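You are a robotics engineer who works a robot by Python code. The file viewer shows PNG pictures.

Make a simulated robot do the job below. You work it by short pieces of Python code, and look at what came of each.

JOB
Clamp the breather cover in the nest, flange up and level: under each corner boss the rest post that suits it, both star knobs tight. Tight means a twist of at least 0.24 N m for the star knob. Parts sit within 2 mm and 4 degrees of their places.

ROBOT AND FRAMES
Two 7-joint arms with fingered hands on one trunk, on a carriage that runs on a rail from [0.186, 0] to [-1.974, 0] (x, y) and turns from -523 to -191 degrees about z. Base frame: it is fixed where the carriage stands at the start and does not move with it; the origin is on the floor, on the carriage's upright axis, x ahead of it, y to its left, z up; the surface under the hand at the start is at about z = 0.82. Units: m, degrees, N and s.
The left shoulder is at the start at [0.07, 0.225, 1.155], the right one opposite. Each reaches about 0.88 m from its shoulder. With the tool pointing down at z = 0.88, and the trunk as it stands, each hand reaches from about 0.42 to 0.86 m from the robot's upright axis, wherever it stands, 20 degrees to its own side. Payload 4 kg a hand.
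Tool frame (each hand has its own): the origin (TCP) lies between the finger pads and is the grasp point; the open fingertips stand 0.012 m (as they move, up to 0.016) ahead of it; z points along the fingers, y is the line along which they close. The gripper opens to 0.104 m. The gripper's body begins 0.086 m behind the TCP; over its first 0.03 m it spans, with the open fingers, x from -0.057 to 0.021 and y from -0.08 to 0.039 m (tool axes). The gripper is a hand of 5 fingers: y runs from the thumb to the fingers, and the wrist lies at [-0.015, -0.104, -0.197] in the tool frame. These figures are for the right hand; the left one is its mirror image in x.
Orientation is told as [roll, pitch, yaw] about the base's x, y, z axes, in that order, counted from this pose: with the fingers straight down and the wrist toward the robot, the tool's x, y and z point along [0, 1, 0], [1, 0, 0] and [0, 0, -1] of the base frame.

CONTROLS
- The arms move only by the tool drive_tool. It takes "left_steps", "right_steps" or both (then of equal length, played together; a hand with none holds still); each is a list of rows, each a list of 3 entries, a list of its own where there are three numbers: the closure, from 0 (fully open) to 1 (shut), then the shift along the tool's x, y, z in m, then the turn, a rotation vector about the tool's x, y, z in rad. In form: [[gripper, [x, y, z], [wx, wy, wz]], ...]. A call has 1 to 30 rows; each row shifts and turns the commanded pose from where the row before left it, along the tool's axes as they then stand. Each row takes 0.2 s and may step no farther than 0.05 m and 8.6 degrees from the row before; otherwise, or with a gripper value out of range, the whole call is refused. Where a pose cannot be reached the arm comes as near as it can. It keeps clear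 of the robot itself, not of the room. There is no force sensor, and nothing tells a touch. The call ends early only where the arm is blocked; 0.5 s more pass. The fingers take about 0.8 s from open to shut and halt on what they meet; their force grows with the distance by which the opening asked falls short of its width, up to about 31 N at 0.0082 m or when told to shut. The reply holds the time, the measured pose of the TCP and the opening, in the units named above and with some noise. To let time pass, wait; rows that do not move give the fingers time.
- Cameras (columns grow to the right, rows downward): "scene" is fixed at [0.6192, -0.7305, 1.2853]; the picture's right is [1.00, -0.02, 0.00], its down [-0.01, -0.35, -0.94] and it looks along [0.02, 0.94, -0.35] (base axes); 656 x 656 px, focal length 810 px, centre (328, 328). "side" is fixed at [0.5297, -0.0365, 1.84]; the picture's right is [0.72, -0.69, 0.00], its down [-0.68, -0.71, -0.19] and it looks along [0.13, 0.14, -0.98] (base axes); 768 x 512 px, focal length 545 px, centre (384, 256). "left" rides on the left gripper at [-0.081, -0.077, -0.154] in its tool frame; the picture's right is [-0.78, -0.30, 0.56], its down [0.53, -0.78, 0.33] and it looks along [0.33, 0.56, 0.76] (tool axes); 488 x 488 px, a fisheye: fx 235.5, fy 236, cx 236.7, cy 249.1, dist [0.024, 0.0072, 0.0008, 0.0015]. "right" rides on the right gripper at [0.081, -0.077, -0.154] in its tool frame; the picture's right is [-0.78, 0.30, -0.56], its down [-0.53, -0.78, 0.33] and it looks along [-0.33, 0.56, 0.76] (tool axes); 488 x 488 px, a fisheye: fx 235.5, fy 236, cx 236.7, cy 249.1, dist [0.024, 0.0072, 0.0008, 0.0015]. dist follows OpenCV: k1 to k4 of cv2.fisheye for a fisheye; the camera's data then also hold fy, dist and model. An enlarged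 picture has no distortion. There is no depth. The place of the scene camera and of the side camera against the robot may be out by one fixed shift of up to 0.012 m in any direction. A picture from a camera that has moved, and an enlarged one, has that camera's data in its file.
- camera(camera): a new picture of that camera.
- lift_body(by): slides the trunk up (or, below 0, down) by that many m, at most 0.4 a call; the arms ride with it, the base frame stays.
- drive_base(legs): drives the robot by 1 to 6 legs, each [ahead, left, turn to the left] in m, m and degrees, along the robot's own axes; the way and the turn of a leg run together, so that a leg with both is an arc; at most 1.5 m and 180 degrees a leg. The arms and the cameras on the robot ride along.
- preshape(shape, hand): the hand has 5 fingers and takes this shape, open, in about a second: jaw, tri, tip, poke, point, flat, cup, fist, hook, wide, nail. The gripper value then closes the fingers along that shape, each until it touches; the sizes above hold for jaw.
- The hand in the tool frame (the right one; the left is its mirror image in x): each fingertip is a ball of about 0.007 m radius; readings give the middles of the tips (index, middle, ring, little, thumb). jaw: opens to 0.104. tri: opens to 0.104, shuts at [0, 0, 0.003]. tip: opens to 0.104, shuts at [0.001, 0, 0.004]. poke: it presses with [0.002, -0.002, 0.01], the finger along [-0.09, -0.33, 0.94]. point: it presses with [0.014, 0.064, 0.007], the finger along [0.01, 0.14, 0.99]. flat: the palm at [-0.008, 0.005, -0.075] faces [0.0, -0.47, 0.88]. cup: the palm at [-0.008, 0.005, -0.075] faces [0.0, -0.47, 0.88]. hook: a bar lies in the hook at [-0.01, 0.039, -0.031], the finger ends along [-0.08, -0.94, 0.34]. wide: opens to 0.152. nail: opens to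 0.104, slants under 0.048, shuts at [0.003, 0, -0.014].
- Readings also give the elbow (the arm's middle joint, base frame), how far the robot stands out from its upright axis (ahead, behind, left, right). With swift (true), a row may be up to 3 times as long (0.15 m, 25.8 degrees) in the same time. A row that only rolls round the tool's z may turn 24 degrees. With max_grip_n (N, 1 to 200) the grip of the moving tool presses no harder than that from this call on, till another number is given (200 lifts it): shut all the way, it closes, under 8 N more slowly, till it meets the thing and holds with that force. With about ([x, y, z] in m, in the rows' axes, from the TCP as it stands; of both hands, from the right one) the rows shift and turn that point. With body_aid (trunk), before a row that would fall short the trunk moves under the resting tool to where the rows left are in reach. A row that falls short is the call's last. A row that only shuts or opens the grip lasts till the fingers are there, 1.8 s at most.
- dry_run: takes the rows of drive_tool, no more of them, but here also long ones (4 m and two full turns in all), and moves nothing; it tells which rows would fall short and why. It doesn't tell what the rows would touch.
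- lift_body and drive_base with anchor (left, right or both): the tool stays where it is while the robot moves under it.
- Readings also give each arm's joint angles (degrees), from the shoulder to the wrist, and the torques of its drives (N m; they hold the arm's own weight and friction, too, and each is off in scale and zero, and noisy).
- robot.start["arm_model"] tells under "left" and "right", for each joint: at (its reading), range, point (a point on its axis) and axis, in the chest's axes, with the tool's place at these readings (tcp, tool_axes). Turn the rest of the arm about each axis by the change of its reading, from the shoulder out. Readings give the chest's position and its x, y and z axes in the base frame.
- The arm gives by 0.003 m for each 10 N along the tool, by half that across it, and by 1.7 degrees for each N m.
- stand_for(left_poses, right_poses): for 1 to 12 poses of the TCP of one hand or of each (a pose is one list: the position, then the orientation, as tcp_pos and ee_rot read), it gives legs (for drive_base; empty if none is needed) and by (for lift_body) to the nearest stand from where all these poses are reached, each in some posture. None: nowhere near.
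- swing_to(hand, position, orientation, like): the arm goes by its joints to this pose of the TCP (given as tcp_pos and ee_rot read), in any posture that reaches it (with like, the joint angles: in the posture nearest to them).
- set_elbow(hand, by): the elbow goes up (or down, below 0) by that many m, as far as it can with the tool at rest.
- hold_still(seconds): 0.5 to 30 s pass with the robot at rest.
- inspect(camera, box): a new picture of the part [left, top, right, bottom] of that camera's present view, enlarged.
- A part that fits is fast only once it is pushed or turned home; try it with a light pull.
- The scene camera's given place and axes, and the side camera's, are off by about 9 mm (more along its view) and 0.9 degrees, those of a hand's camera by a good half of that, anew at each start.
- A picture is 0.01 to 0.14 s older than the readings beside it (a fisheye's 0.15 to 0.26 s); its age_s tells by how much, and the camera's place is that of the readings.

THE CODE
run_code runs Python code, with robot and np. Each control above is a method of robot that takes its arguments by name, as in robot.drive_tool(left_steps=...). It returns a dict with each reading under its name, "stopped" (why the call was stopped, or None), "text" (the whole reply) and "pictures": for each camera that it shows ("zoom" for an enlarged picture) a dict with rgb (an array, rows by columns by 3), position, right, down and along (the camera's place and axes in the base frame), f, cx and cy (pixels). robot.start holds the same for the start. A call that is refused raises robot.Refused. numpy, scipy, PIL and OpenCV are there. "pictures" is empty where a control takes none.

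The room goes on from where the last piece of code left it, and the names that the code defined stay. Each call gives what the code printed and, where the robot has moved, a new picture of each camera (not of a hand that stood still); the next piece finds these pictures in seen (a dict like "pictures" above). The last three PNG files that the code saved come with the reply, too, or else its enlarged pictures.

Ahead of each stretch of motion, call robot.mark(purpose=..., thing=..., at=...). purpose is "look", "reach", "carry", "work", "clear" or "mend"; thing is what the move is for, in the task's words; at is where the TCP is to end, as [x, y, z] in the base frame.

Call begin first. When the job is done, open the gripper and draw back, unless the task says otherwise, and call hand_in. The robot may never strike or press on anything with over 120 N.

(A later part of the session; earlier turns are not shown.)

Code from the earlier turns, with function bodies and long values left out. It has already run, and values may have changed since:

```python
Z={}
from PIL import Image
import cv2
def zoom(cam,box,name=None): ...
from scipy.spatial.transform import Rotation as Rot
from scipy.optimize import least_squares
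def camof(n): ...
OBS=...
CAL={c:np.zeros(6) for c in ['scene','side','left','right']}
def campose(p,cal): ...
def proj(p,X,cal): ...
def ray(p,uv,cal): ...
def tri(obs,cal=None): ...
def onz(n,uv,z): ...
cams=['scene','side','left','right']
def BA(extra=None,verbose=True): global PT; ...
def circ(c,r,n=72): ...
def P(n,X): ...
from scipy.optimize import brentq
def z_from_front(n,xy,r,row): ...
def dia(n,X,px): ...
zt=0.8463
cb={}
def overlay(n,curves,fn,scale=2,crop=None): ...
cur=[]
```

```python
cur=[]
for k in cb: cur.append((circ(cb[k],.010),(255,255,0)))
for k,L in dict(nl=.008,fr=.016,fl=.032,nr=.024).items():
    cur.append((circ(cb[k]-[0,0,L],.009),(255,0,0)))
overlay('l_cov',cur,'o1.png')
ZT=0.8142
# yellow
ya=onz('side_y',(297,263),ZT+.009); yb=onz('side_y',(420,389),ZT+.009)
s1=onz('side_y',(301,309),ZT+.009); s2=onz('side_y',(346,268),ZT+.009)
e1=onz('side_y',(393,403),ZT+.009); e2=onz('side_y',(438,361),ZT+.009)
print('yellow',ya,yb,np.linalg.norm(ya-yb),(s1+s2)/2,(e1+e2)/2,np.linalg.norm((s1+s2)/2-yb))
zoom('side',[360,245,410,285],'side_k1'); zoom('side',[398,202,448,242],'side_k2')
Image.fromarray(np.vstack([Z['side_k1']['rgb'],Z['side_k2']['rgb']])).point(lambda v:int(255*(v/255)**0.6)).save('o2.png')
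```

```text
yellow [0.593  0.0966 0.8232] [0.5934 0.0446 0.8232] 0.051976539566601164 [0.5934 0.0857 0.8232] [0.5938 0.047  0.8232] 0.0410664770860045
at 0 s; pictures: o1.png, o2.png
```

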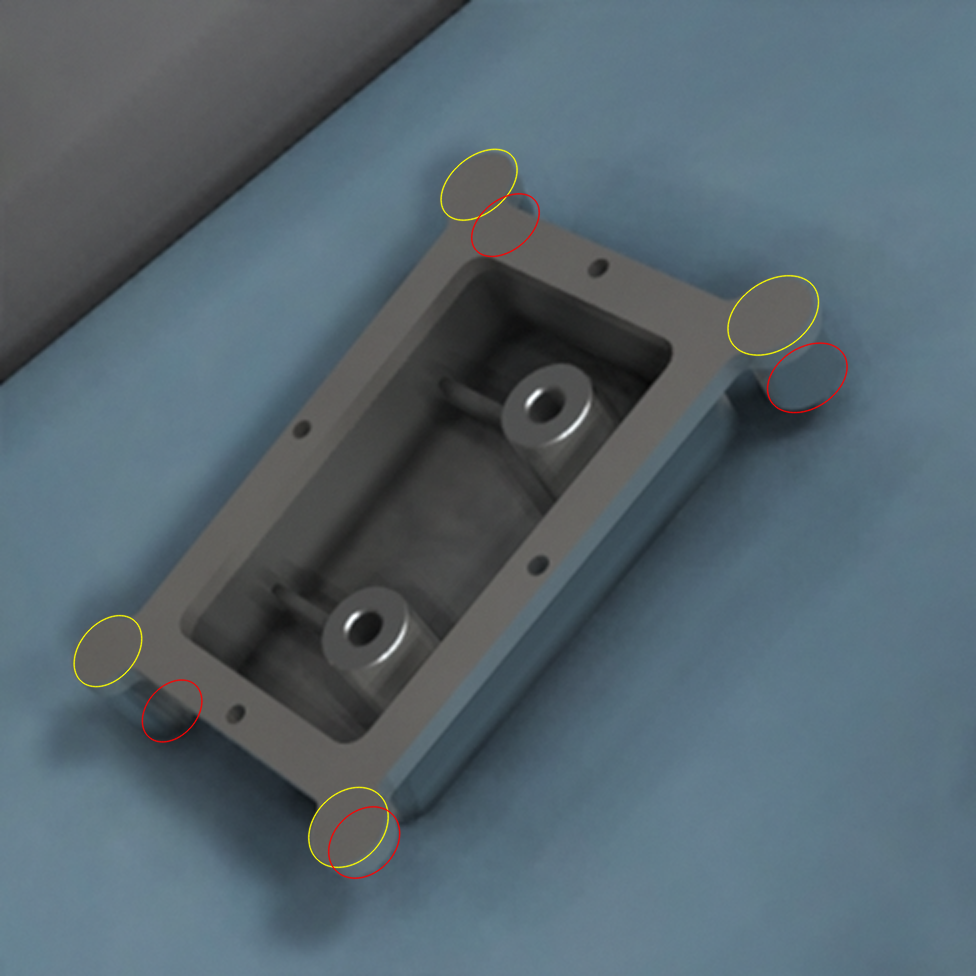

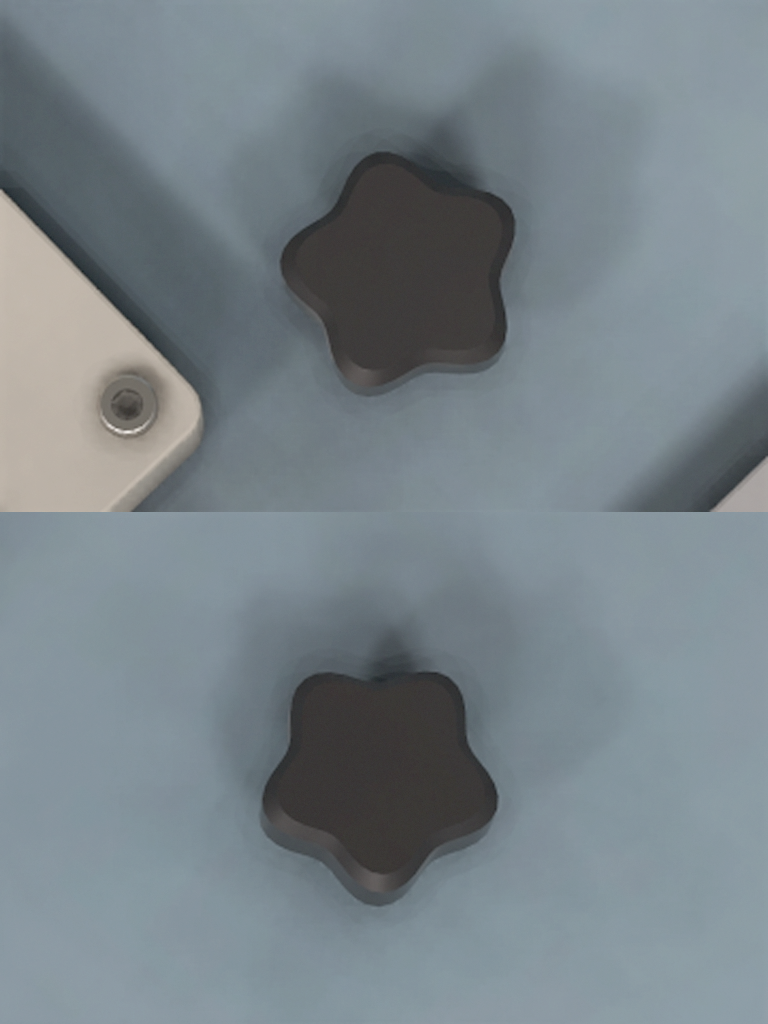

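```python
AM=robot.start['arm_model']
R0=np.array([[0,1,0],[1,0,0],[0,0,-1.]]).T
def rpy2R(rpy): return Rot.from_euler('xyz',rpy,degrees=True).as_matrix()@R0
def R2rpy(R): return Rot.from_matrix(R@R0.T).as_euler('xyz',degrees=True)
def Rz(a): return Rot.from_euler('z',a,degrees=True).as_matrix()
def Rx(a): return Rot.from_euler('x',a,degrees=True).as_matrix()
def Ry(a): return Rot.from_euler('y',a,degrees=True).as_matrix()
def rod(a,t):
    K=np.array([[0,-a[2],a[1]],[a[2],0,-a[0]],[-a[1],a[0],0]]); return np.eye(3)+np.sin(t)*K+(1-np.cos(t))*K@K
MD={}
for h in ['left','right']:
    m=AM[h]; ax=np.array(m['axis']); ax/=np.linalg.norm(ax,axis=1)[:,None]
    T=np.array(m['tool_axes']).T; u,s,vt=np.linalg.svd(T)
    MD[h]=dict(at=np.array(m['at']),pt=np.array(m['point']),ax=ax,tcp=np.array(m['tcp']),T=u@vt,rng=np.array(m['range']))
def fk(h,q):
    m=MD[h]; R=np.eye(3); t=np.zeros(3); pts=[];axs=[]
    for i in range(7):
        pts.append(R@m['pt'][i]+t); axs.append(R@m['ax'][i])
        Ri=rod(m['ax'][i],np.radians(q[i]-m['at'][i])); t=t+R@(m['pt'][i]-Ri@m['pt'][i]); R=R@Ri
    return R@m['tcp']+t,R@m['T'],np.array(pts),np.array(axs)
def ik(h,p,R,q0,chest=(0,0,1.1545,0),it=60,margin=3):
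    Rc=Rz(chest[3]); p=Rc.T@(np.array(p)-np.array(chest[:3])); R=Rc.T@R
    q=np.array(q0,float); rng=MD[h]['rng']; mid=rng.mean(1); half=(rng[:,1]-rng[:,0])/2
    for i in range(it):
        pp,RR,pts,axs=fk(h,q)
        e=np.r_[p-pp,0.3*Rot.from_matrix(R@RR.T).as_rotvec()]
        J=np.vstack([np.cross(axs,pp-pts).T,0.3*axs.T])
        Ji=J.T@np.linalg.inv(J@J.T+1e-4*np.eye(6))
        u=(q-mid)/half
        dq=Ji@e+(np.eye(7)-Ji@J)@(-0.08*u**5 if i<it-8 else 0*u)
        n=np.abs(dq).max(); 
        if n>0.25: dq*=0.25/n
        q=np.clip(q+np.degrees(dq),rng[:,0]+margin,rng[:,1]-margin)
    return q,np.linalg.norm(e)
def yawrange(h,p,chest,q0=None):
    q0=MD[h]['at'] if q0 is None else q0
    q,e=ik(h,p,rpy2R([0,0,0]),q0,chest,it=120)
    if e>2e-3: return None
    out=[]
    for sg in(-1,1):
        qq=q.copy(); y=0
        while abs(y)<300:
            q2,e=ik(h,p,rpy2R([0,0,y+sg*10]),qq,chest,it=25)
            if e>2e-3: break
            y+=sg*10; qq=q2
        out.append(y)
    return out,np.round(q)
CC=np.mean([PT[k] for k in ['ch_l','ch_r','ch_f','ch_n']],axis=0); NC=np.mean([PT[k] for k in ['Hnl','Hfl','Hnr','Hfr']],axis=0)
print(CC,NC)
for cz in (1.1545,1.3):
  for hd in (0,):
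    for h in ('left','right'):
        print(cz,hd,h,'cover',yawrange(h,CC,(0.186,0,cz,hd)),'nest',yawrange(h,NC+[0,0,.1],(0.186,0,cz,hd)))
```

```text
[0.9293 0.2099 0.8463] [ 0.6611 -0.0691  0.8308]
1.1545 0 left cover ([-60, 80], array([ 62.,  26., -55.,  65.,  39., -64.,  31.])) nest ([-200, 90], array([ 94.,   9., -98., 110.,  55., -90., 103.]))
1.1545 0 right cover None nest ([-280, 60], array([  99.,   34., -105.,  127., -127.,   81.,  -81.]))
1.3 0 left cover ([-40, 50], array([ 53.,  18., -54.,  46.,  34., -46.,  27.])) nest ([-230, 30], array([ 54.,  10., -83., 102.,  18., -94.,  84.]))
1.3 0 right cover None nest ([-280, 70], array([  78.,   32., -110.,  118., -150.,   77.,  -78.]))
at 0 s; pictures: none, as the robot has not moved
```

```python
S0=robot.start['pictures']
Z['side0']=S0['side'];Z['sc0']=S0['scene'];Z['l_0']=S0['left'];Z['r_0']=S0['right']
print('table corners',onz('side0',(670,238),ZT),onz('side0',(38,27),ZT),onz('r_0',(160,389),ZT))
print('cabinet near corner',tri({'side0':(553,460),'sc0':(322,587)}),'far',tri({'side0':(751,255),'r_0':(286,191),'l_0':(380,35)}))
print('sign low corner',tri({'side0':(365,89),'sc0':(485,357)}),'sign top',tri({'sc0':(602,179),'l_0':(156,159)}),'base',onz('side0',(432,33),ZT))
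print('plate corners',[onz('side_nest',uv,.8308) for uv in [(146,221),(331,42),(592,301),(405,493)]])
print('rack corners',[onz('side_posts',uv,.8327) for uv in [(23,187),(83,135),(305,362),(245,421)]])
print('flange',[onz('side_cover',uv,.8463) for uv in [(435,161),(340,351),(237,188),(541,324)]])
print('cavity',[onz('side_cover',uv,.8463) for uv in [(420,186),(355,324),(263,200),(513,311)]])
# knobs
def star(c,ph,ro=.0182,ri=.0142,n=100):
    t=np.linspace(0,2*np.pi,n); r=(ro+ri)/2+(ro-ri)/2*np.cos(5*(t-np.radians(ph)))
    return np.c_[c[0]+r*np.cos(t),c[1]+r*np.sin(t),np.full(n,c[2])]
KN={}
for k,n,uvs,sn,suv in [('k1','side_k1',[(382,152),(511,207),(499,355),(359,383),(280,260)],'sc_green',(206,466)),('k2','side_k2',[(305,167),(452,167),(497,289),(379,381),(263,288)],'sc_blue',(128,90))]:
    c=tri({n:np.mean(uvs,0),sn:suv}); pts=np.array([onz(n,uv,c[2]-.002) for uv in uvs]); c2=pts.mean(0)
    ang=np.degrees(np.arctan2(*(pts-c2)[:,[1,0]].T))
    ph=np.degrees(np.angle(np.exp(5j*np.radians(ang)).mean()))/5
    print(k,c,c2,np.linalg.norm(pts-c2,axis=1),ph); KN[k]=(c2,ph,c[2])
print('hub',dia('sc_green',KN['k1'][0],89),z_from_front('sc_green',KN['k1'][0],.008,601),z_from_front('sc_blue',KN['k2'][0],.008,226))
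for k,sn,fn in [('k1','sc_green','o1.png'),('k2','sc_blue','o2.png')]:
    c,ph,zt=KN[k]
    overlay(sn,[(star([c[0],c[1],z],ph),col) for z,col in [(.8342,(255,255,0)),(.8262,(255,0,0))]]+[(circ([c[0],c[1],ZT],.0085),(0,255,0))],fn,3,[90,400,330,620] if k=='k1' else [10,30,250,250])
```

```text
table corners [ 1.0957 -0.2419  0.8142] [0.4876 0.9795 0.8142] [ 0.4949 -0.2465  0.8142]
cabinet near corner [ 0.6195 -0.3149  0.9618] far [ 1.0883 -0.3189  0.9626]
sign low corner [0.8863 0.3949 0.818 ] sign top [1.0312 0.3859 1.0829] base [1.0758 0.3915 0.8142]
plate corners [array([0.5828, 0.0397, 0.8308]), array([0.7397, 0.0401, 0.8308]), array([ 0.7404, -0.1776,  0.8308]), array([ 0.5821, -0.178 ,  0.8308])]
rack corners [array([0.578 , 0.2882, 0.8327]), array([0.6237, 0.2872, 0.8327]), array([0.6245, 0.1022, 0.8327]), array([0.5772, 0.1013, 0.8327])]
flange [array([0.9742, 0.2263, 0.8463]), array([0.8847, 0.1937, 0.8463]), array([0.9051, 0.2758, 0.8463]), array([0.9537, 0.1438, 0.8463])]
cavity [array([0.9615, 0.2227, 0.8463]), array([0.8977, 0.1978, 0.8463]), array([0.9092, 0.2643, 0.8463]), array([0.9494, 0.156 , 0.8463])]
k1 [0.6588 0.0958 0.8391] [0.6588 0.096  0.8371] [0.0182 0.0182 0.0184 0.018  0.0186] -13.350969690355125
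k2 [0.7667 0.1096 0.8395] [0.7673 0.1099 0.8375] [0.0178 0.0179 0.0181 0.0188 0.018 ] 9.727956801369668
hub 0.017039358955310117 0.8142717941942049 0.8138517167535257
at 0 s; pictures: o1.png, o2.png
```

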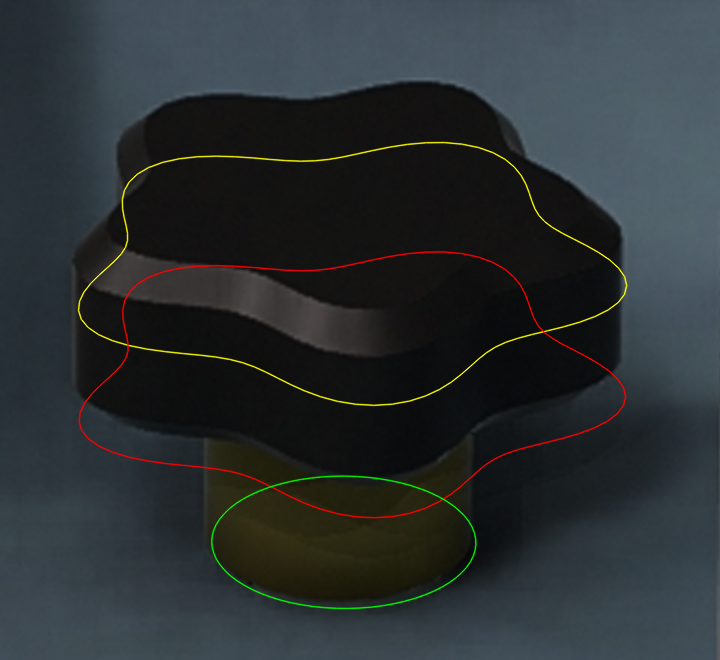

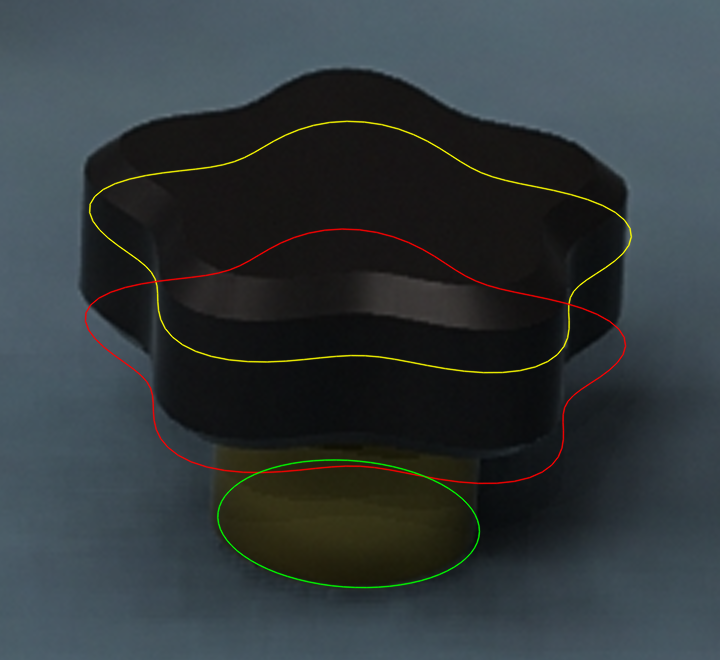

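```python
def state(r):
    global ST
    ST={k:v for k,v in r.items() if k!='pictures'}
    return ST
state(robot.start)
def pose(h,st=None):
    st=st or ST
    return np.array(st[h+'_tcp_pos']),rpy2R(st[h+'_ee_rot'])
def tips(h,st=None):
    st=st or ST
    p,R=pose(h,st); return p+np.array(st[h+'_fingertips'])@R.T
def ball(n,X,r=.007):
    c,R=campose(Z[n],CAL[camof(n)]); d=X-c; d/=np.linalg.norm(d); a=np.cross(d,[0,0.3,1]);a/=np.linalg.norm(a);b=np.cross(d,a)
    t=np.linspace(0,2*np.pi,60); return X+r*(np.outer(np.cos(t),a)+np.outer(np.sin(t),b))
zoom('scene',[170,20,410,260],'sc_h')
overlay('sc_h',[(ball('sc_h',t),(255,255,0)) for t in np.vstack([tips('left'),tips('right')])],'o1.png',scale=2)
zoom('side',[200,110,350,230],'side_h')
overlay('side_h',[(ball('side_h',t),(255,255,0)) for t in tips('left')],'o2.png',scale=1)
zoom('left',[165,205,355,405],'l_h')
overlay('l_h',[(ball('l_h',t),(255,255,0)) for t in tips('left')],'o3.png',scale=2)
```

```text
at 0 s; pictures: o1.png, o2.png, o3.png
```

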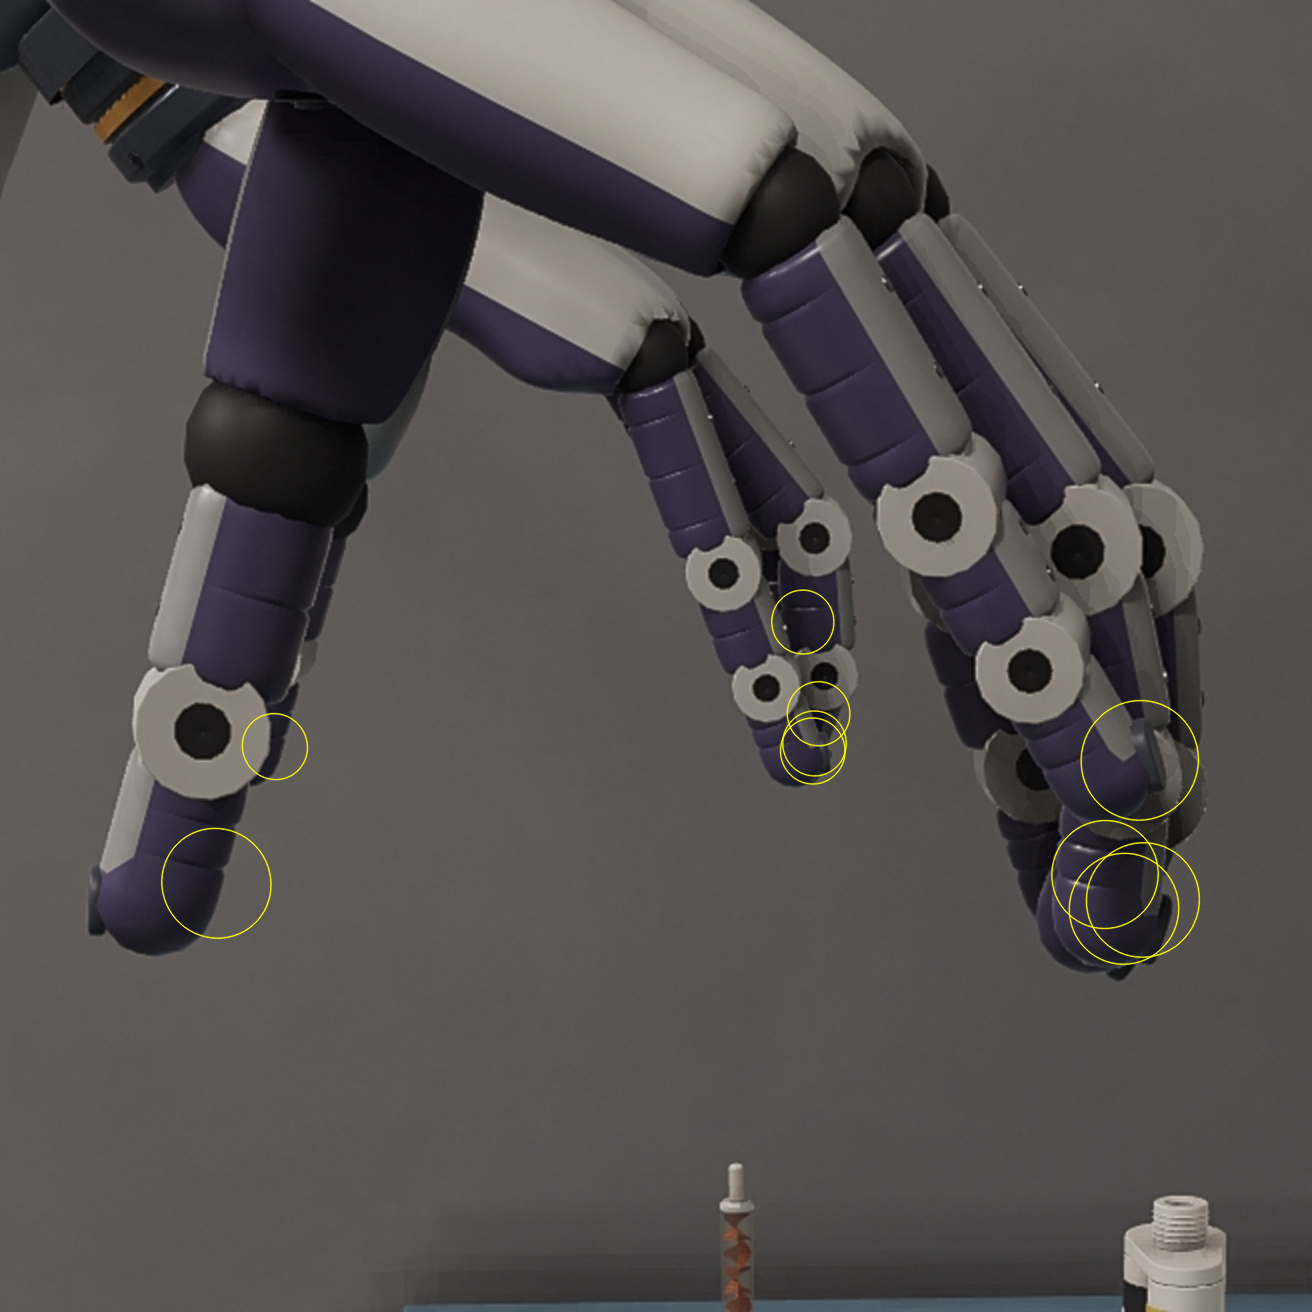

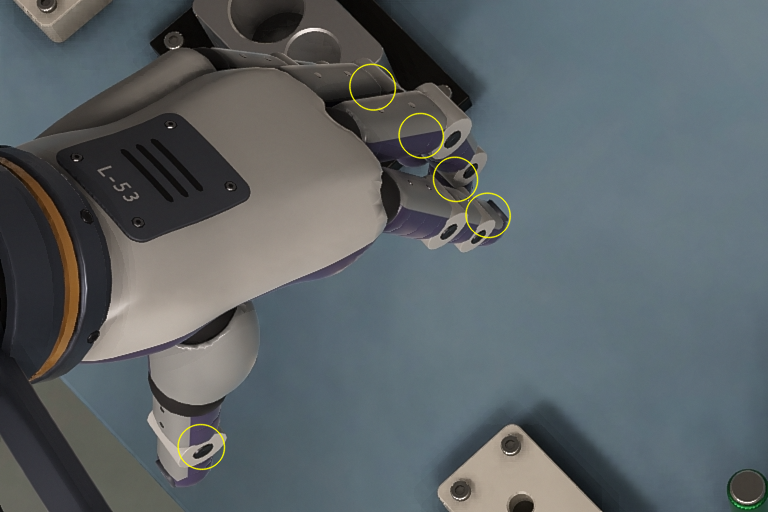

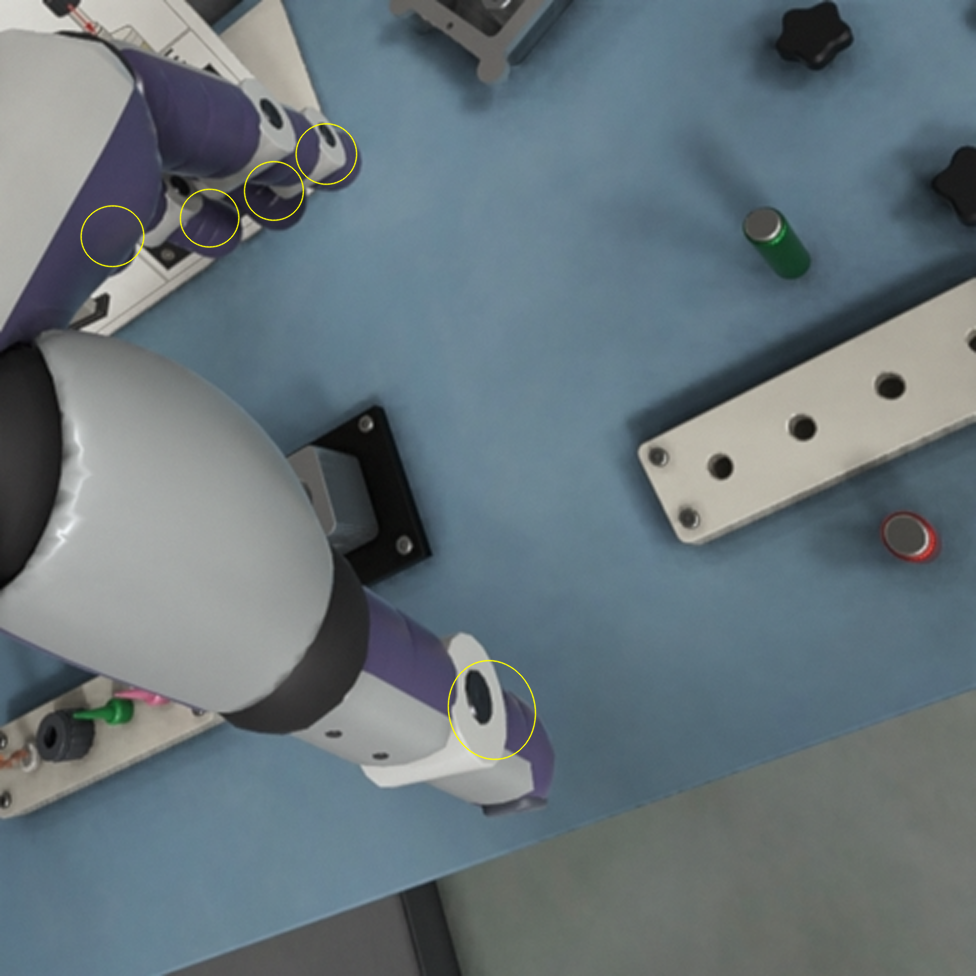

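```python
def chain(h,keys,chest,q0=None,verbose=True):
    q=np.array(MD[h]['at'] if q0 is None else q0,float); pp,RR,_,_=fk(h,q); Rc=Rz(chest[3]); p0=Rc@pp+chest[:3]; r0=R2rpy(Rc@RR)
    out=[]
    for nm,p,r in keys:
        p=np.array(p,float); r=np.array(r,float); n=int(max(np.linalg.norm(p-p0)/0.05,np.abs(r-r0).max()/10))+1; worst=0
        for s in np.linspace(0,1,n+1)[1:]:
            q,e=ik(h,p0+s*(p-p0),rpy2R(r0+s*(r-r0)),q,chest,it=25); worst=max(worst,e)
        p0,r0=p,r; el=Rc@fk(h,q)[2][3]+chest[:3]
        if verbose: print('  ',nm,'err %.3f/%.3f'%(e,worst),np.round(q),np.round(el,2))
    return q
Lk=[('ypick',[.5935,.06,.825],[42,0,0]),('up',[.62,.06,.92],[20,0,0]),('yplace',[.71,.003,.86],[-48,0,0]),('gpick',[.672,.18,.87],[0,0,-20]),('gplace',[.71,-.141,.876],[0,0,-40]),('rpick',[.543,.2,.85],[0,0,-20]),('rplace',[.6126,-.141,.855],[0,0,-40])]
Rk=[('bpick',[.808,-.031,.865],[0,0,20]),('bplace',[.6125,.003,.87],[0,0,20])]
for bx in (0,0.1,0.18):
    print(bx); chain('left',Lk,np.array([bx,0,1.1545,0])); chain('right',Rk,np.array([bx,0,1.1545,0]))
print(robot.stand_for(left_poses=[[.929,.21,.843,0,0,20],[.661,-.069,.90,0,0,180],[.661,-.069,.95,0,0,180]])['text'])
```

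```text
0
   ypick err 0.000/0.000 [  82.    3. -110.   79.   41.  -98.   69.] [0.41 0.23 1.1 ]
   up err 0.000/0.000 [ 90.  17. -98.  89.  49. -89.  69.] [0.4  0.3  1.15]
   yplace err 0.000/0.000 [ 61.  25. -69.  69.  71. -30.  52.] [0.35 0.35 1.01]
   gpick err 0.000/0.000 [ 71.  40. -76.  84.  60. -56.  27.] [0.33 0.43 1.07]
   gplace err 0.000/0.000 [ 77. -11. -73.  34.  65. -53.   4.] [0.39 0.14 1.08]
   rpick err 0.000/0.000 [ 59.  57. -71. 114.  49. -60.  40.] [0.25 0.5  1.05]
   rplace err 0.000/0.000 [ 69.   2. -77.  70.  49. -61.  29.] [0.39 0.22 1.04]
   bpick err 0.072/0.072 [  82.  -10.  -88.    5.  -90.   45. -169.] [ 0.4  -0.15  1.11]
   bplace err 0.358/0.358 [ 115.  -20.  -82.    5.  -86.   88. -169.] [ 0.35 -0.09  1.29]
0.1
   ypick err 0.000/0.000 [  90.    1. -120.   98.   53. -104.   89.] [0.51 0.22 1.14]
   up err 0.000/0.000 [ 100.   18. -109.  110.   57.  -92.   89.] [0.49 0.31 1.21]
   yplace err 0.000/0.000 [ 59.  37. -77.  96.  45. -30.  85.] [0.41 0.41 1.01]
   gpick err 0.000/0.000 [ 72.  52. -83. 109.  53. -58.  43.] [0.38 0.48 1.09]
   gplace err 0.000/0.000 [ 74.   3. -80.  72.  53. -61.  31.] [0.5  0.22 1.06]
   rpick err 0.000/0.000 [ 56.  67. -75. 133.  40. -62.  53.] [0.3  0.53 1.07]
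   rplace err 0.000/0.000 [ 67.   8. -81.  94.  42. -69.  46.] [0.48 0.25 1.02]
   bpick err 0.000/0.000 [  87.   17. -102.   67. -112.   46. -138.] [ 0.5  -0.31  1.13]
   bplace err 0.000/0.000 [  89.   26. -105.  112. -134.   66. -100.] [ 0.48 -0.36  1.14]
0.18
   ypick err 0.000/0.000 [  95.   -5. -126.  110.   63. -105.  106.] [0.59 0.18 1.17]
   up err 0.000/0.000 [ 108.   14. -115.  124.   64.  -93.  105.] [0.57 0.29 1.25]
   yplace err 0.000/0.000 [ 54.  44. -78. 112.  29. -36. 101.] [0.46 0.45 1.01]
   gpick err 0.000/0.000 [ 70.  60. -84. 125.  46. -62.  53.] [0.43 0.51 1.09]
   gplace err 0.000/0.000 [ 72.   8. -83.  91.  47. -67.  46.] [0.57 0.25 1.05]
   rpick err 0.056/0.056 [ 53.  75. -80. 141.  30. -63.  62.] [0.34 0.55 1.09]
   rplace err 0.000/0.036 [ 66.   9. -85. 108.  36. -77.  58.] [0.56 0.26 1.02]
   bpick err 0.000/0.000 [  88.   26. -103.   90. -124.   53. -121.] [ 0.56 -0.35  1.14]
   bplace err 0.000/0.000 [  87.   26. -105.  126. -139.   76.  -90.] [ 0.56 -0.36  1.14]
legs: [[0.1499, 0.0, 0.0], [0.0, 0.0, -30.0]]
by: 0.0
at 0 s; pictures: scene, side
```

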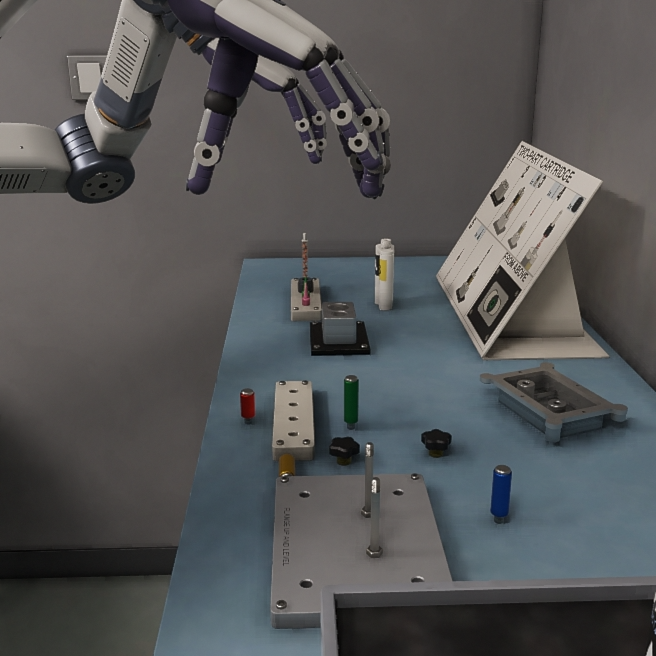

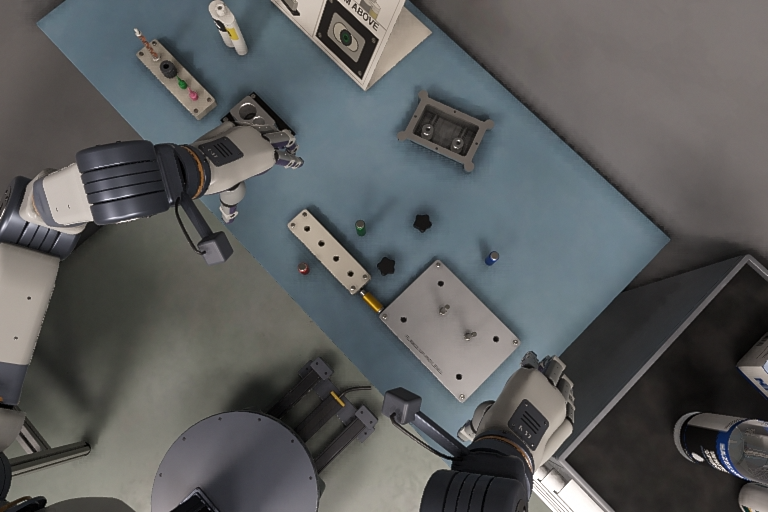

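```python
Ck=[('cabove',[.929,.21,.90],[0,0,20]),('cpick',[.929,.21,.843],[0,0,20]),('lift',[.91,.19,.92],[0,0,15]),('mid',[.76,.05,.97],[0,0,-70]),('over',[.661,-.069,.955],[0,0,-180]),('place',[.661,-.069,.894],[0,0,-180])]
for ch in ([.186,0,1.1545,0],[.186,0,1.1545,-15],[.15,0,1.1545,-30],[.186,0,1.1545,-30],[.186,0,1.22,-20]):
    print(ch); chain('left',Ck,np.array(ch))
```

```text
[0.186, 0, 1.1545, 0]
   cabove err 0.000/0.000 [ 76.  28. -74.  67.  43. -74.  61.] [0.56 0.36 1.08]
   cpick err 0.000/0.000 [ 71.  26. -75.  64.  40. -68.  62.] [0.55 0.36 1.06]
   lift err 0.000/0.000 [ 77.  29. -74.  74.  45. -76.  59.] [0.55 0.38 1.09]
   mid err 0.000/0.000 [ 77.  34. -69.  92.  89. -68. -16.] [0.54 0.4  1.09]
   over err 0.000/0.000 [  89.   -3.  -88.   58.  121. -108. -113.] [0.59 0.19 1.15]
   place err 0.000/0.000 [  83.   -3.  -91.   57.  118. -104. -116.] [0.59 0.18 1.12]
[0.186, 0, 1.1545, -15]
   cabove err 0.000/0.000 [ 70.  53. -70.  84.  44. -77.  67.] [0.58 0.4  1.09]
   cpick err 0.000/0.000 [ 66.  52. -72.  81.  41. -71.  70.] [0.58 0.39 1.07]
   lift err 0.000/0.000 [ 72.  54. -71.  90.  46. -78.  66.] [0.58 0.4  1.1 ]
   mid err 0.000/0.000 [ 73.  58. -66. 106.  90. -65. -10.] [0.57 0.42 1.11]
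   over err 0.000/0.000 [  87.   21.  -85.   79.  122. -103. -102.] [0.65 0.22 1.14]
   place err 0.000/0.000 [  82.   21.  -89.   78.  119.  -98. -106.] [0.65 0.21 1.11]
[0.15, 0, 1.1545, -30]
   cabove err 0.000/0.000 [ 67.  74. -70.  87.  50. -71.  69.] [0.57 0.39 1.12]
   cpick err 0.000/0.000 [ 61.  72. -71.  84.  47. -65.  73.] [0.58 0.38 1.1 ]
   lift err 0.000/0.000 [ 66.  76. -67.  93.  51. -73.  66.] [0.57 0.39 1.12]
   mid err 0.000/0.000 [ 64.  80. -59. 109.  96. -60. -14.] [0.55 0.41 1.13]
   over err 0.000/0.000 [  84.   43.  -82.   87.  122. -103. -100.] [0.66 0.22 1.13]
   place err 0.000/0.000 [  80.   43.  -86.   86.  119.  -97. -105.] [0.66 0.22 1.11]
[0.186, 0, 1.1545, -30]
   cabove err 0.000/0.000 [ 64.  79. -69.  96.  49. -73.  74.] [0.59 0.41 1.12]
   cpick err 0.000/0.000 [ 58.  77. -71.  94.  45. -66.  78.] [0.6  0.4  1.11]
   lift err 0.000/0.000 [ 63.  80. -66. 102.  51. -74.  71.] [0.59 0.41 1.13]
   mid err 0.000/0.000 [ 62.  84. -58. 117.  95. -58.  -9.] [0.57 0.43 1.14]
   over err 0.000/0.000 [  82.   44.  -79.   95.  122. -101.  -94.] [0.69 0.23 1.12]
   place err 0.000/0.000 [ 78.  44. -84.  94. 118. -95. -99.] [0.69 0.23 1.1 ]
[0.186, 0, 1.22, -20]
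   cabove err 0.000/0.000 [ 62.  60. -71.  86.  41. -70.  73.] [0.58 0.4  1.14]
   cpick err 0.000/0.000 [ 56.  57. -71.  81.  37. -64.  75.] [0.58 0.39 1.11]
   lift err 0.000/0.000 [ 61.  61. -68.  92.  42. -72.  70.] [0.58 0.4  1.14]
   mid err 0.000/0.000 [ 62.  66. -65. 109.  86. -57. -11.] [0.57 0.42 1.15]
   over err 0.000/0.000 [  78.   28.  -84.   84.  116.  -98. -103.] [0.66 0.22 1.16]
   place err 0.000/0.000 [  74.   27.  -88.   80.  112.  -94. -107.] [0.66 0.21 1.14]
at 0 s; pictures: none, as the robot has not moved
```

```python
CMD={'left':[np.array([0.5784,0.2509,1.1434]),rpy2R([0,0,0]),0.0],'right':[np.array([0.6071,-0.1486,1.1834]),rpy2R([0,0,0]),0.0]}
LOG=[]
def show(r,hands=('left','right')):
    state(r); LOG.append(dict(ST))
    print('t',r['clock'],'stopped',r['stopped'])
    for h in hands:
        p,R=pose(h)
        print(h,p,r[h+'_ee_rot'],'gap',r[h+'_finger_gap'],'| err mm',np.round((p-CMD[h][0])*1000,1),'deg',np.round(np.degrees(Rot.from_matrix(R@CMD[h][1].T).as_rotvec()),2))
        print('  q',r[h+'_joint angles'],'tau',r[h+'_joint torques'],'elbow',r[h+'_elbow'])
        print('  tips',r[h+'_fingertips'])
robot.mark(purpose='reach',thing='yellow rest post',at=[0.5935,0.06,0.825])
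r=robot.preshape(shape='tip',hand='left'); show(r,['left']); print(r['text'])
```

```text
t 0.9 stopped None
left [0.5782 0.2509 1.1436] [0.0, 0.0, 0.0] gap 0.1035 | err mm [-0.2  0.   0.2] deg [0. 0. 0.]
  q [77.5, 41.3, -37.0, 102.0, 56.9, -109.3, 37.9] tau [14.13, 1.09, 5.62, 1.12, -0.33, 0.79, -0.07] elbow [0.33, 0.4389, 1.1119]
  tips [[0.0002, 0.0583, 0.0036], [0.0085, -0.0034, -0.0435], [0.0236, -0.0066, -0.0494], [0.036, -0.0084, -0.0556], [-0.0004, -0.0587, 0.002]]
clock: 0.9
left_tcp_pos: [0.5782, 0.2509, 1.1436]
left_ee_rot: [0.0, 0.0, 0.0]
left_finger_gap: 0.1035
left_shape: tip
left_fingertips: [[0.0002, 0.0583, 0.0036], [0.0085, -0.0034, -0.0435], [0.0236, -0.0066, -0.0494], [0.036, -0.0084, -0.0556], [-0.0004, -0.0587, 0.002]]
left_joint angles: [77.5, 41.3, -37.0, 102.0, 56.9, -109.3, 37.9]
left_joint torques: [14.13, 1.09, 5.62, 1.12, -0.33, 0.79, -0.07]
left_elbow: [0.33, 0.4389, 1.1119]
right_tcp_pos: [0.6072, -0.1488, 1.1835]
right_ee_rot: [0.0, 0.1, 0.0]
right_finger_gap: 0.1038
right_shape: jaw
right_fingertips: [[0.0066, 0.0579, 0.0031], [-0.0112, 0.0588, 0.0044], [-0.0284, 0.0595, 0.0002], [-0.0428, 0.0574, -0.0191], [0.0005, -0.058, 0.002]]
right_joint angles: [97.3, 32.0, -60.1, 90.8, -115.3, 102.2, -130.6]
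right_joint torques: [17.97, 1.8, 4.68, 0.51, -0.45, -0.85, -0.13]
right_elbow: [0.3643, -0.3913, 1.2031]
trunk travel left (down, up): [-0.65, 0.29]
robot x, y, heading: [-0.0023, -0.0041, -0.2]
stands out: [0.683, 2.194, 0.522, 0.47]
chest position: [-0.0007, -0.0002, 1.1545]
chest axes: [[1.0, 0.0, 0.0], [0.0, 1.0, 0.0], [0.0, 0.0, 1.0]]
at 1 s; pictures: scene, side
```

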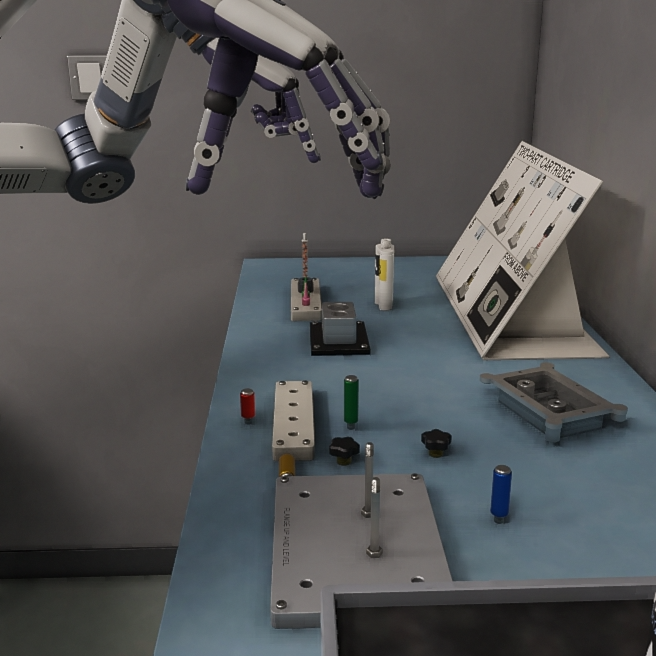

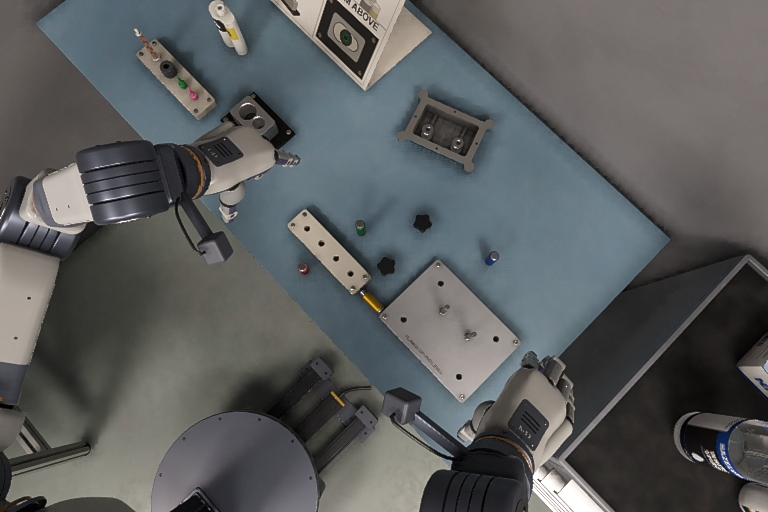

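```python
from scipy.spatial.transform import Slerp
from scipy.ndimage import gaussian_filter1d
def plan(h,wps,v=0.042,w=7.8,smooth=0.8,ease=True,nmin=1):
    """wps: list of (pos,R,grip). returns list of absolute (pos,R,grip), one per row"""
    p0,Rr,g0=CMD[h]
    pts=[(p0,Rr,g0)]+[(np.array(p,float),R,g) for p,R,g in wps]
    Pd=[];Qd=[];Gd=[];dt=0.02
    for (pa,Ra,ga),(pb,Rb,gb) in zip(pts[:-1],pts[1:]):
        rv=Rot.from_matrix(Ra.T@Rb).as_rotvec()
        T=max(np.linalg.norm(pb-pa)/v,np.degrees(np.linalg.norm(rv))/w,1e-3); n=max(int(T/dt),2)
        for s in np.arange(n)/n:
            Pd.append(pa+s*(pb-pa)); Qd.append(Rot.from_matrix(Ra@Rot.from_rotvec(s*rv).as_matrix()).as_quat()); Gd.append(ga+s*(gb-ga))
    Pd.append(pts[-1][0]);Qd.append(Rot.from_matrix(pts[-1][1]).as_quat());Gd.append(pts[-1][2])
    Qd=np.array(Qd)
    for i in range(1,len(Qd)):
        if Qd[i]@Qd[i-1]<0: Qd[i]*=-1
    D=np.c_[np.array(Pd),Qd,np.array(Gd)]
    if smooth>0:
        k=int(2.0*smooth/dt) if ease else 0
        D2=np.vstack([np.repeat(D[:1],k,0),D,np.repeat(D[-1:],k,0)])
        if ease:
            D2=gaussian_filter1d(D2,smooth/dt,axis=0,mode='nearest',truncate=2.0)
        D=D2
    N=max(int(np.ceil((len(D)-1)*dt)),nmin)
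    out=[]
    for s in np.arange(1,N+1)/N:
        d=D[int(round(s*(len(D)-1)))]
        out.append((d[:3],Rot.from_quat(d[3:7]).as_matrix(),float(np.clip(d[7],0,1))))
    out[-1]=pts[-1]
    return out
def torows(h,seq):
    p,R,g=CMD[h]; rows=[]
    for p2,R2,g2 in seq:
        rows.append([round(float(g2),4),[float(x) for x in R.T@(p2-p)],[float(x) for x in Rot.from_matrix(R.T@R2).as_rotvec()]]); p,R=p2,R2
    return rows
def run(seqs,dry=False,quiet=False,**kw):
    n=max(len(s) for s in seqs.values())
    seqs={h:list(s)+[s[-1]]*(n-len(s)) for h,s in seqs.items()}
    if dry:
        r=robot.dry_run(**{h+'_steps':torows(h,s)[:30] for h,s in seqs.items()}); print('rows',n,r['text']); return r
    for i in range(0,n,30):
        r=robot.drive_tool(**{h+'_steps':torows(h,s[i:i+30]) for h,s in seqs.items()},**kw)
        for h,s in seqs.items(): CMD[h]=list(s[i:i+30][-1])
        if r['stopped']: print('STOPPED',r['text']); break
    if quiet: state(r); LOG.append(dict(ST))
    else: show(r,list(seqs))
    return r
def gapg(gap): return 1-gap/0.104
A=38
Ry_=rpy2R([A,0,0]); gy=np.array([0.5935,0.0626,0.8235])
pre=gy-0.10*Ry_[:,2]
seq=plan('left',[(pre,Ry_,gapg(0.04))])
run({'left':seq},dry=True)
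```

```text
rows 12 every row is in reach
left fingertips at the last pose, as now bent (base frame): [[0.652, 0.003, 0.9], [0.591, -0.018, 0.942], [0.587, -0.01, 0.957], [0.585, -0.005, 0.969], [0.535, 0.003, 0.901]]
at 1 s; pictures: scene, side
```

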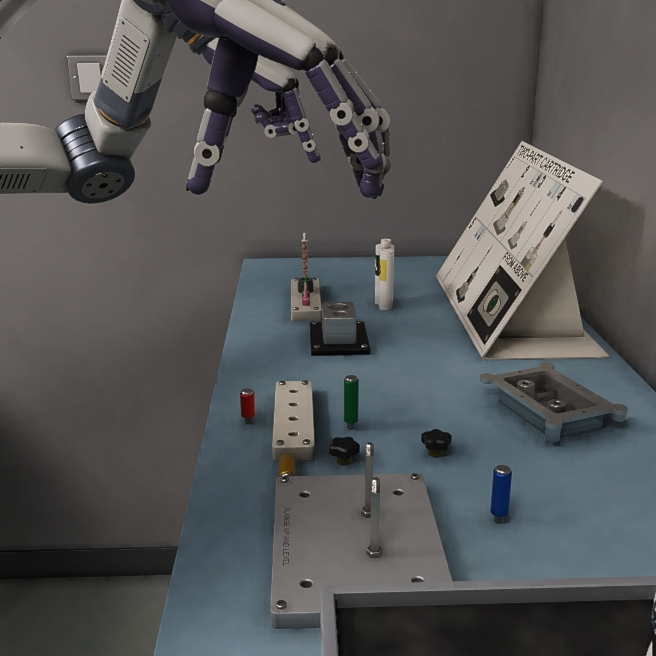

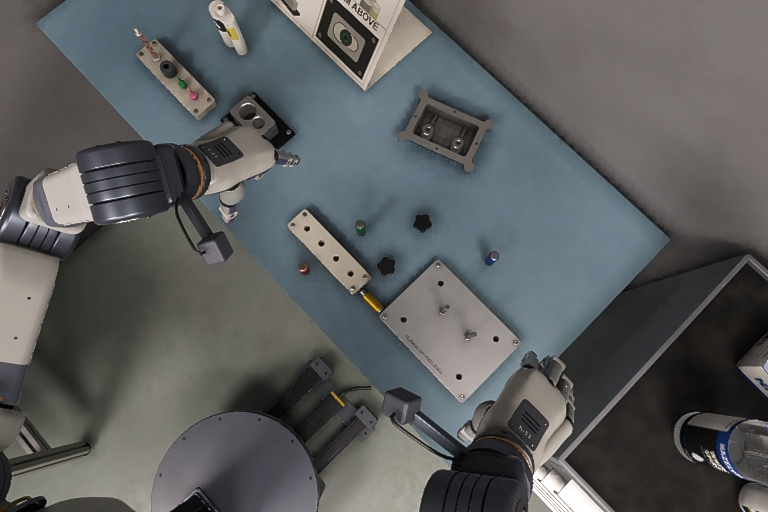

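```python
r=run({'left':seq})
```

```text
t 3.7 stopped None
left [0.5925 0.0005 0.9034] [37.9, 0.0, 0.3] gap 0.0376 | err mm [-1.  -0.5  1.1] deg [-0.1 -0.   0.3]
  q [81.3, -0.9, -93.7, 76.8, 36.4, -107.5, 60.3] tau [15.67, -1.55, 6.61, 1.21, -0.76, -0.28, 0.03] elbow [0.4062, 0.1998, 1.1036]
  tips [[-0.0003, 0.0264, 0.0039], [0.0092, -0.004, -0.0474], [0.0247, -0.0076, -0.0544], [0.0361, -0.0078, -0.0612], [-0.0007, -0.0277, 0.0029]]
at 4 s; pictures: scene, left, side
```

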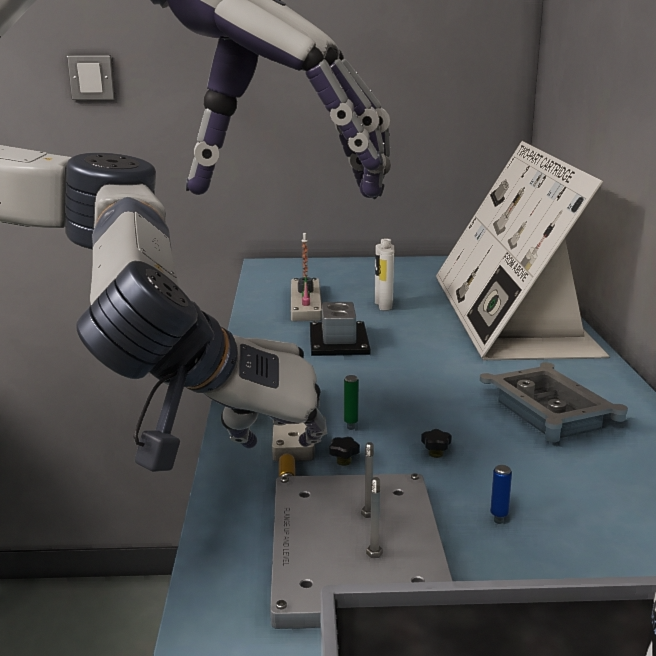

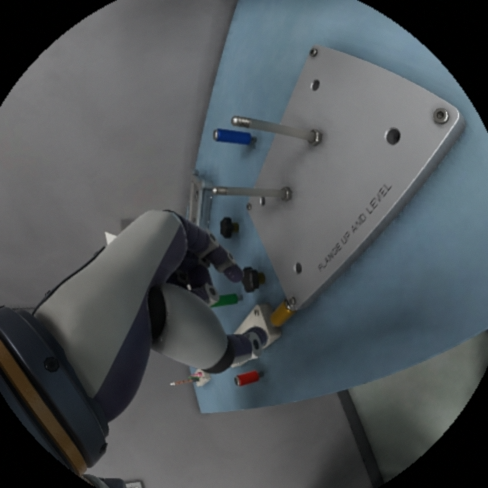

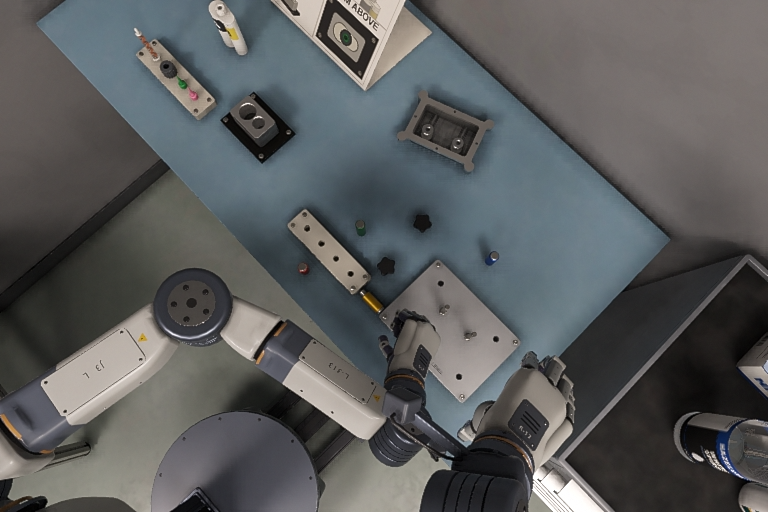

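```python
def snap(cam,box,name):
    r=robot.inspect(camera=cam,box=[int(b) for b in box]); Z[name]=r['pictures']['zoom']; return r
r=snap('left',[215,35,365,185],'l_a1'); print(r.keys())
snap('left',[205,175,345,345],'l_a2')
snap('left',[370,85,470,185],'l_a3')
for k in ['l_a1','l_a2','l_a3']: print(k,{a:b for a,b in Z[k].items() if a!='rgb'})
def marks(n,names,fn,scale=2):
    im=cv2.resize(np.ascontiguousarray(Z[n]['rgb']),None,fx=scale,fy=scale,interpolation=cv2.INTER_CUBIC)
    for k in names:
        u=P(n,PT[k])*scale
        if 0<=u[0]<im.shape[1] and 0<=u[1]<im.shape[0]:
            cv2.drawMarker(im,(int(round(u[0])),int(round(u[1]))),(255,255,0),cv2.MARKER_CROSS,10,1); cv2.putText(im,k,(int(u[0])+8,int(u[1])-8),0,0.5,(255,255,0),1)
    Image.fromarray(im).save(fn)
for i,n in enumerate(['l_a1','l_a2','l_a3']): marks(n,list(PT),'o%d.png'%(i+1))
```

```text
dict_keys(['stopped', 'text', '1.85 times; it has an f, cx and cy of its own', 'pictures'])
l_a1 {'position': array([ 0.5167, -0.1589,  0.9765]), 'right': array([-0.295 , -0.2732, -0.9156]), 'down': array([-0.78  ,  0.6222,  0.0658]), 'along': array([ 0.5518,  0.7336, -0.3966]), 'f': 434.7, 'cx': 88.0, 'cy': 609.0, 'age_s': 0.219}
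l_a2 {'position': array([ 0.5167, -0.1589,  0.9765]), 'right': array([-0.295 , -0.2732, -0.9156]), 'down': array([-0.78  ,  0.6222,  0.0658]), 'along': array([ 0.5518,  0.7336, -0.3966]), 'f': 604.0, 'cx': 129.5, 'cy': 209.6, 'age_s': 0.219}
l_a3 {'position': array([ 0.5167, -0.1589,  0.9765]), 'right': array([-0.295 , -0.2732, -0.9156]), 'down': array([-0.78  ,  0.6222,  0.0658]), 'along': array([ 0.5518,  0.7336, -0.3966]), 'f': 266.0, 'cx': -82.6, 'cy': 570.2, 'age_s': 0.219}
at 4 s; pictures: o1.png, o2.png, o3.png
```

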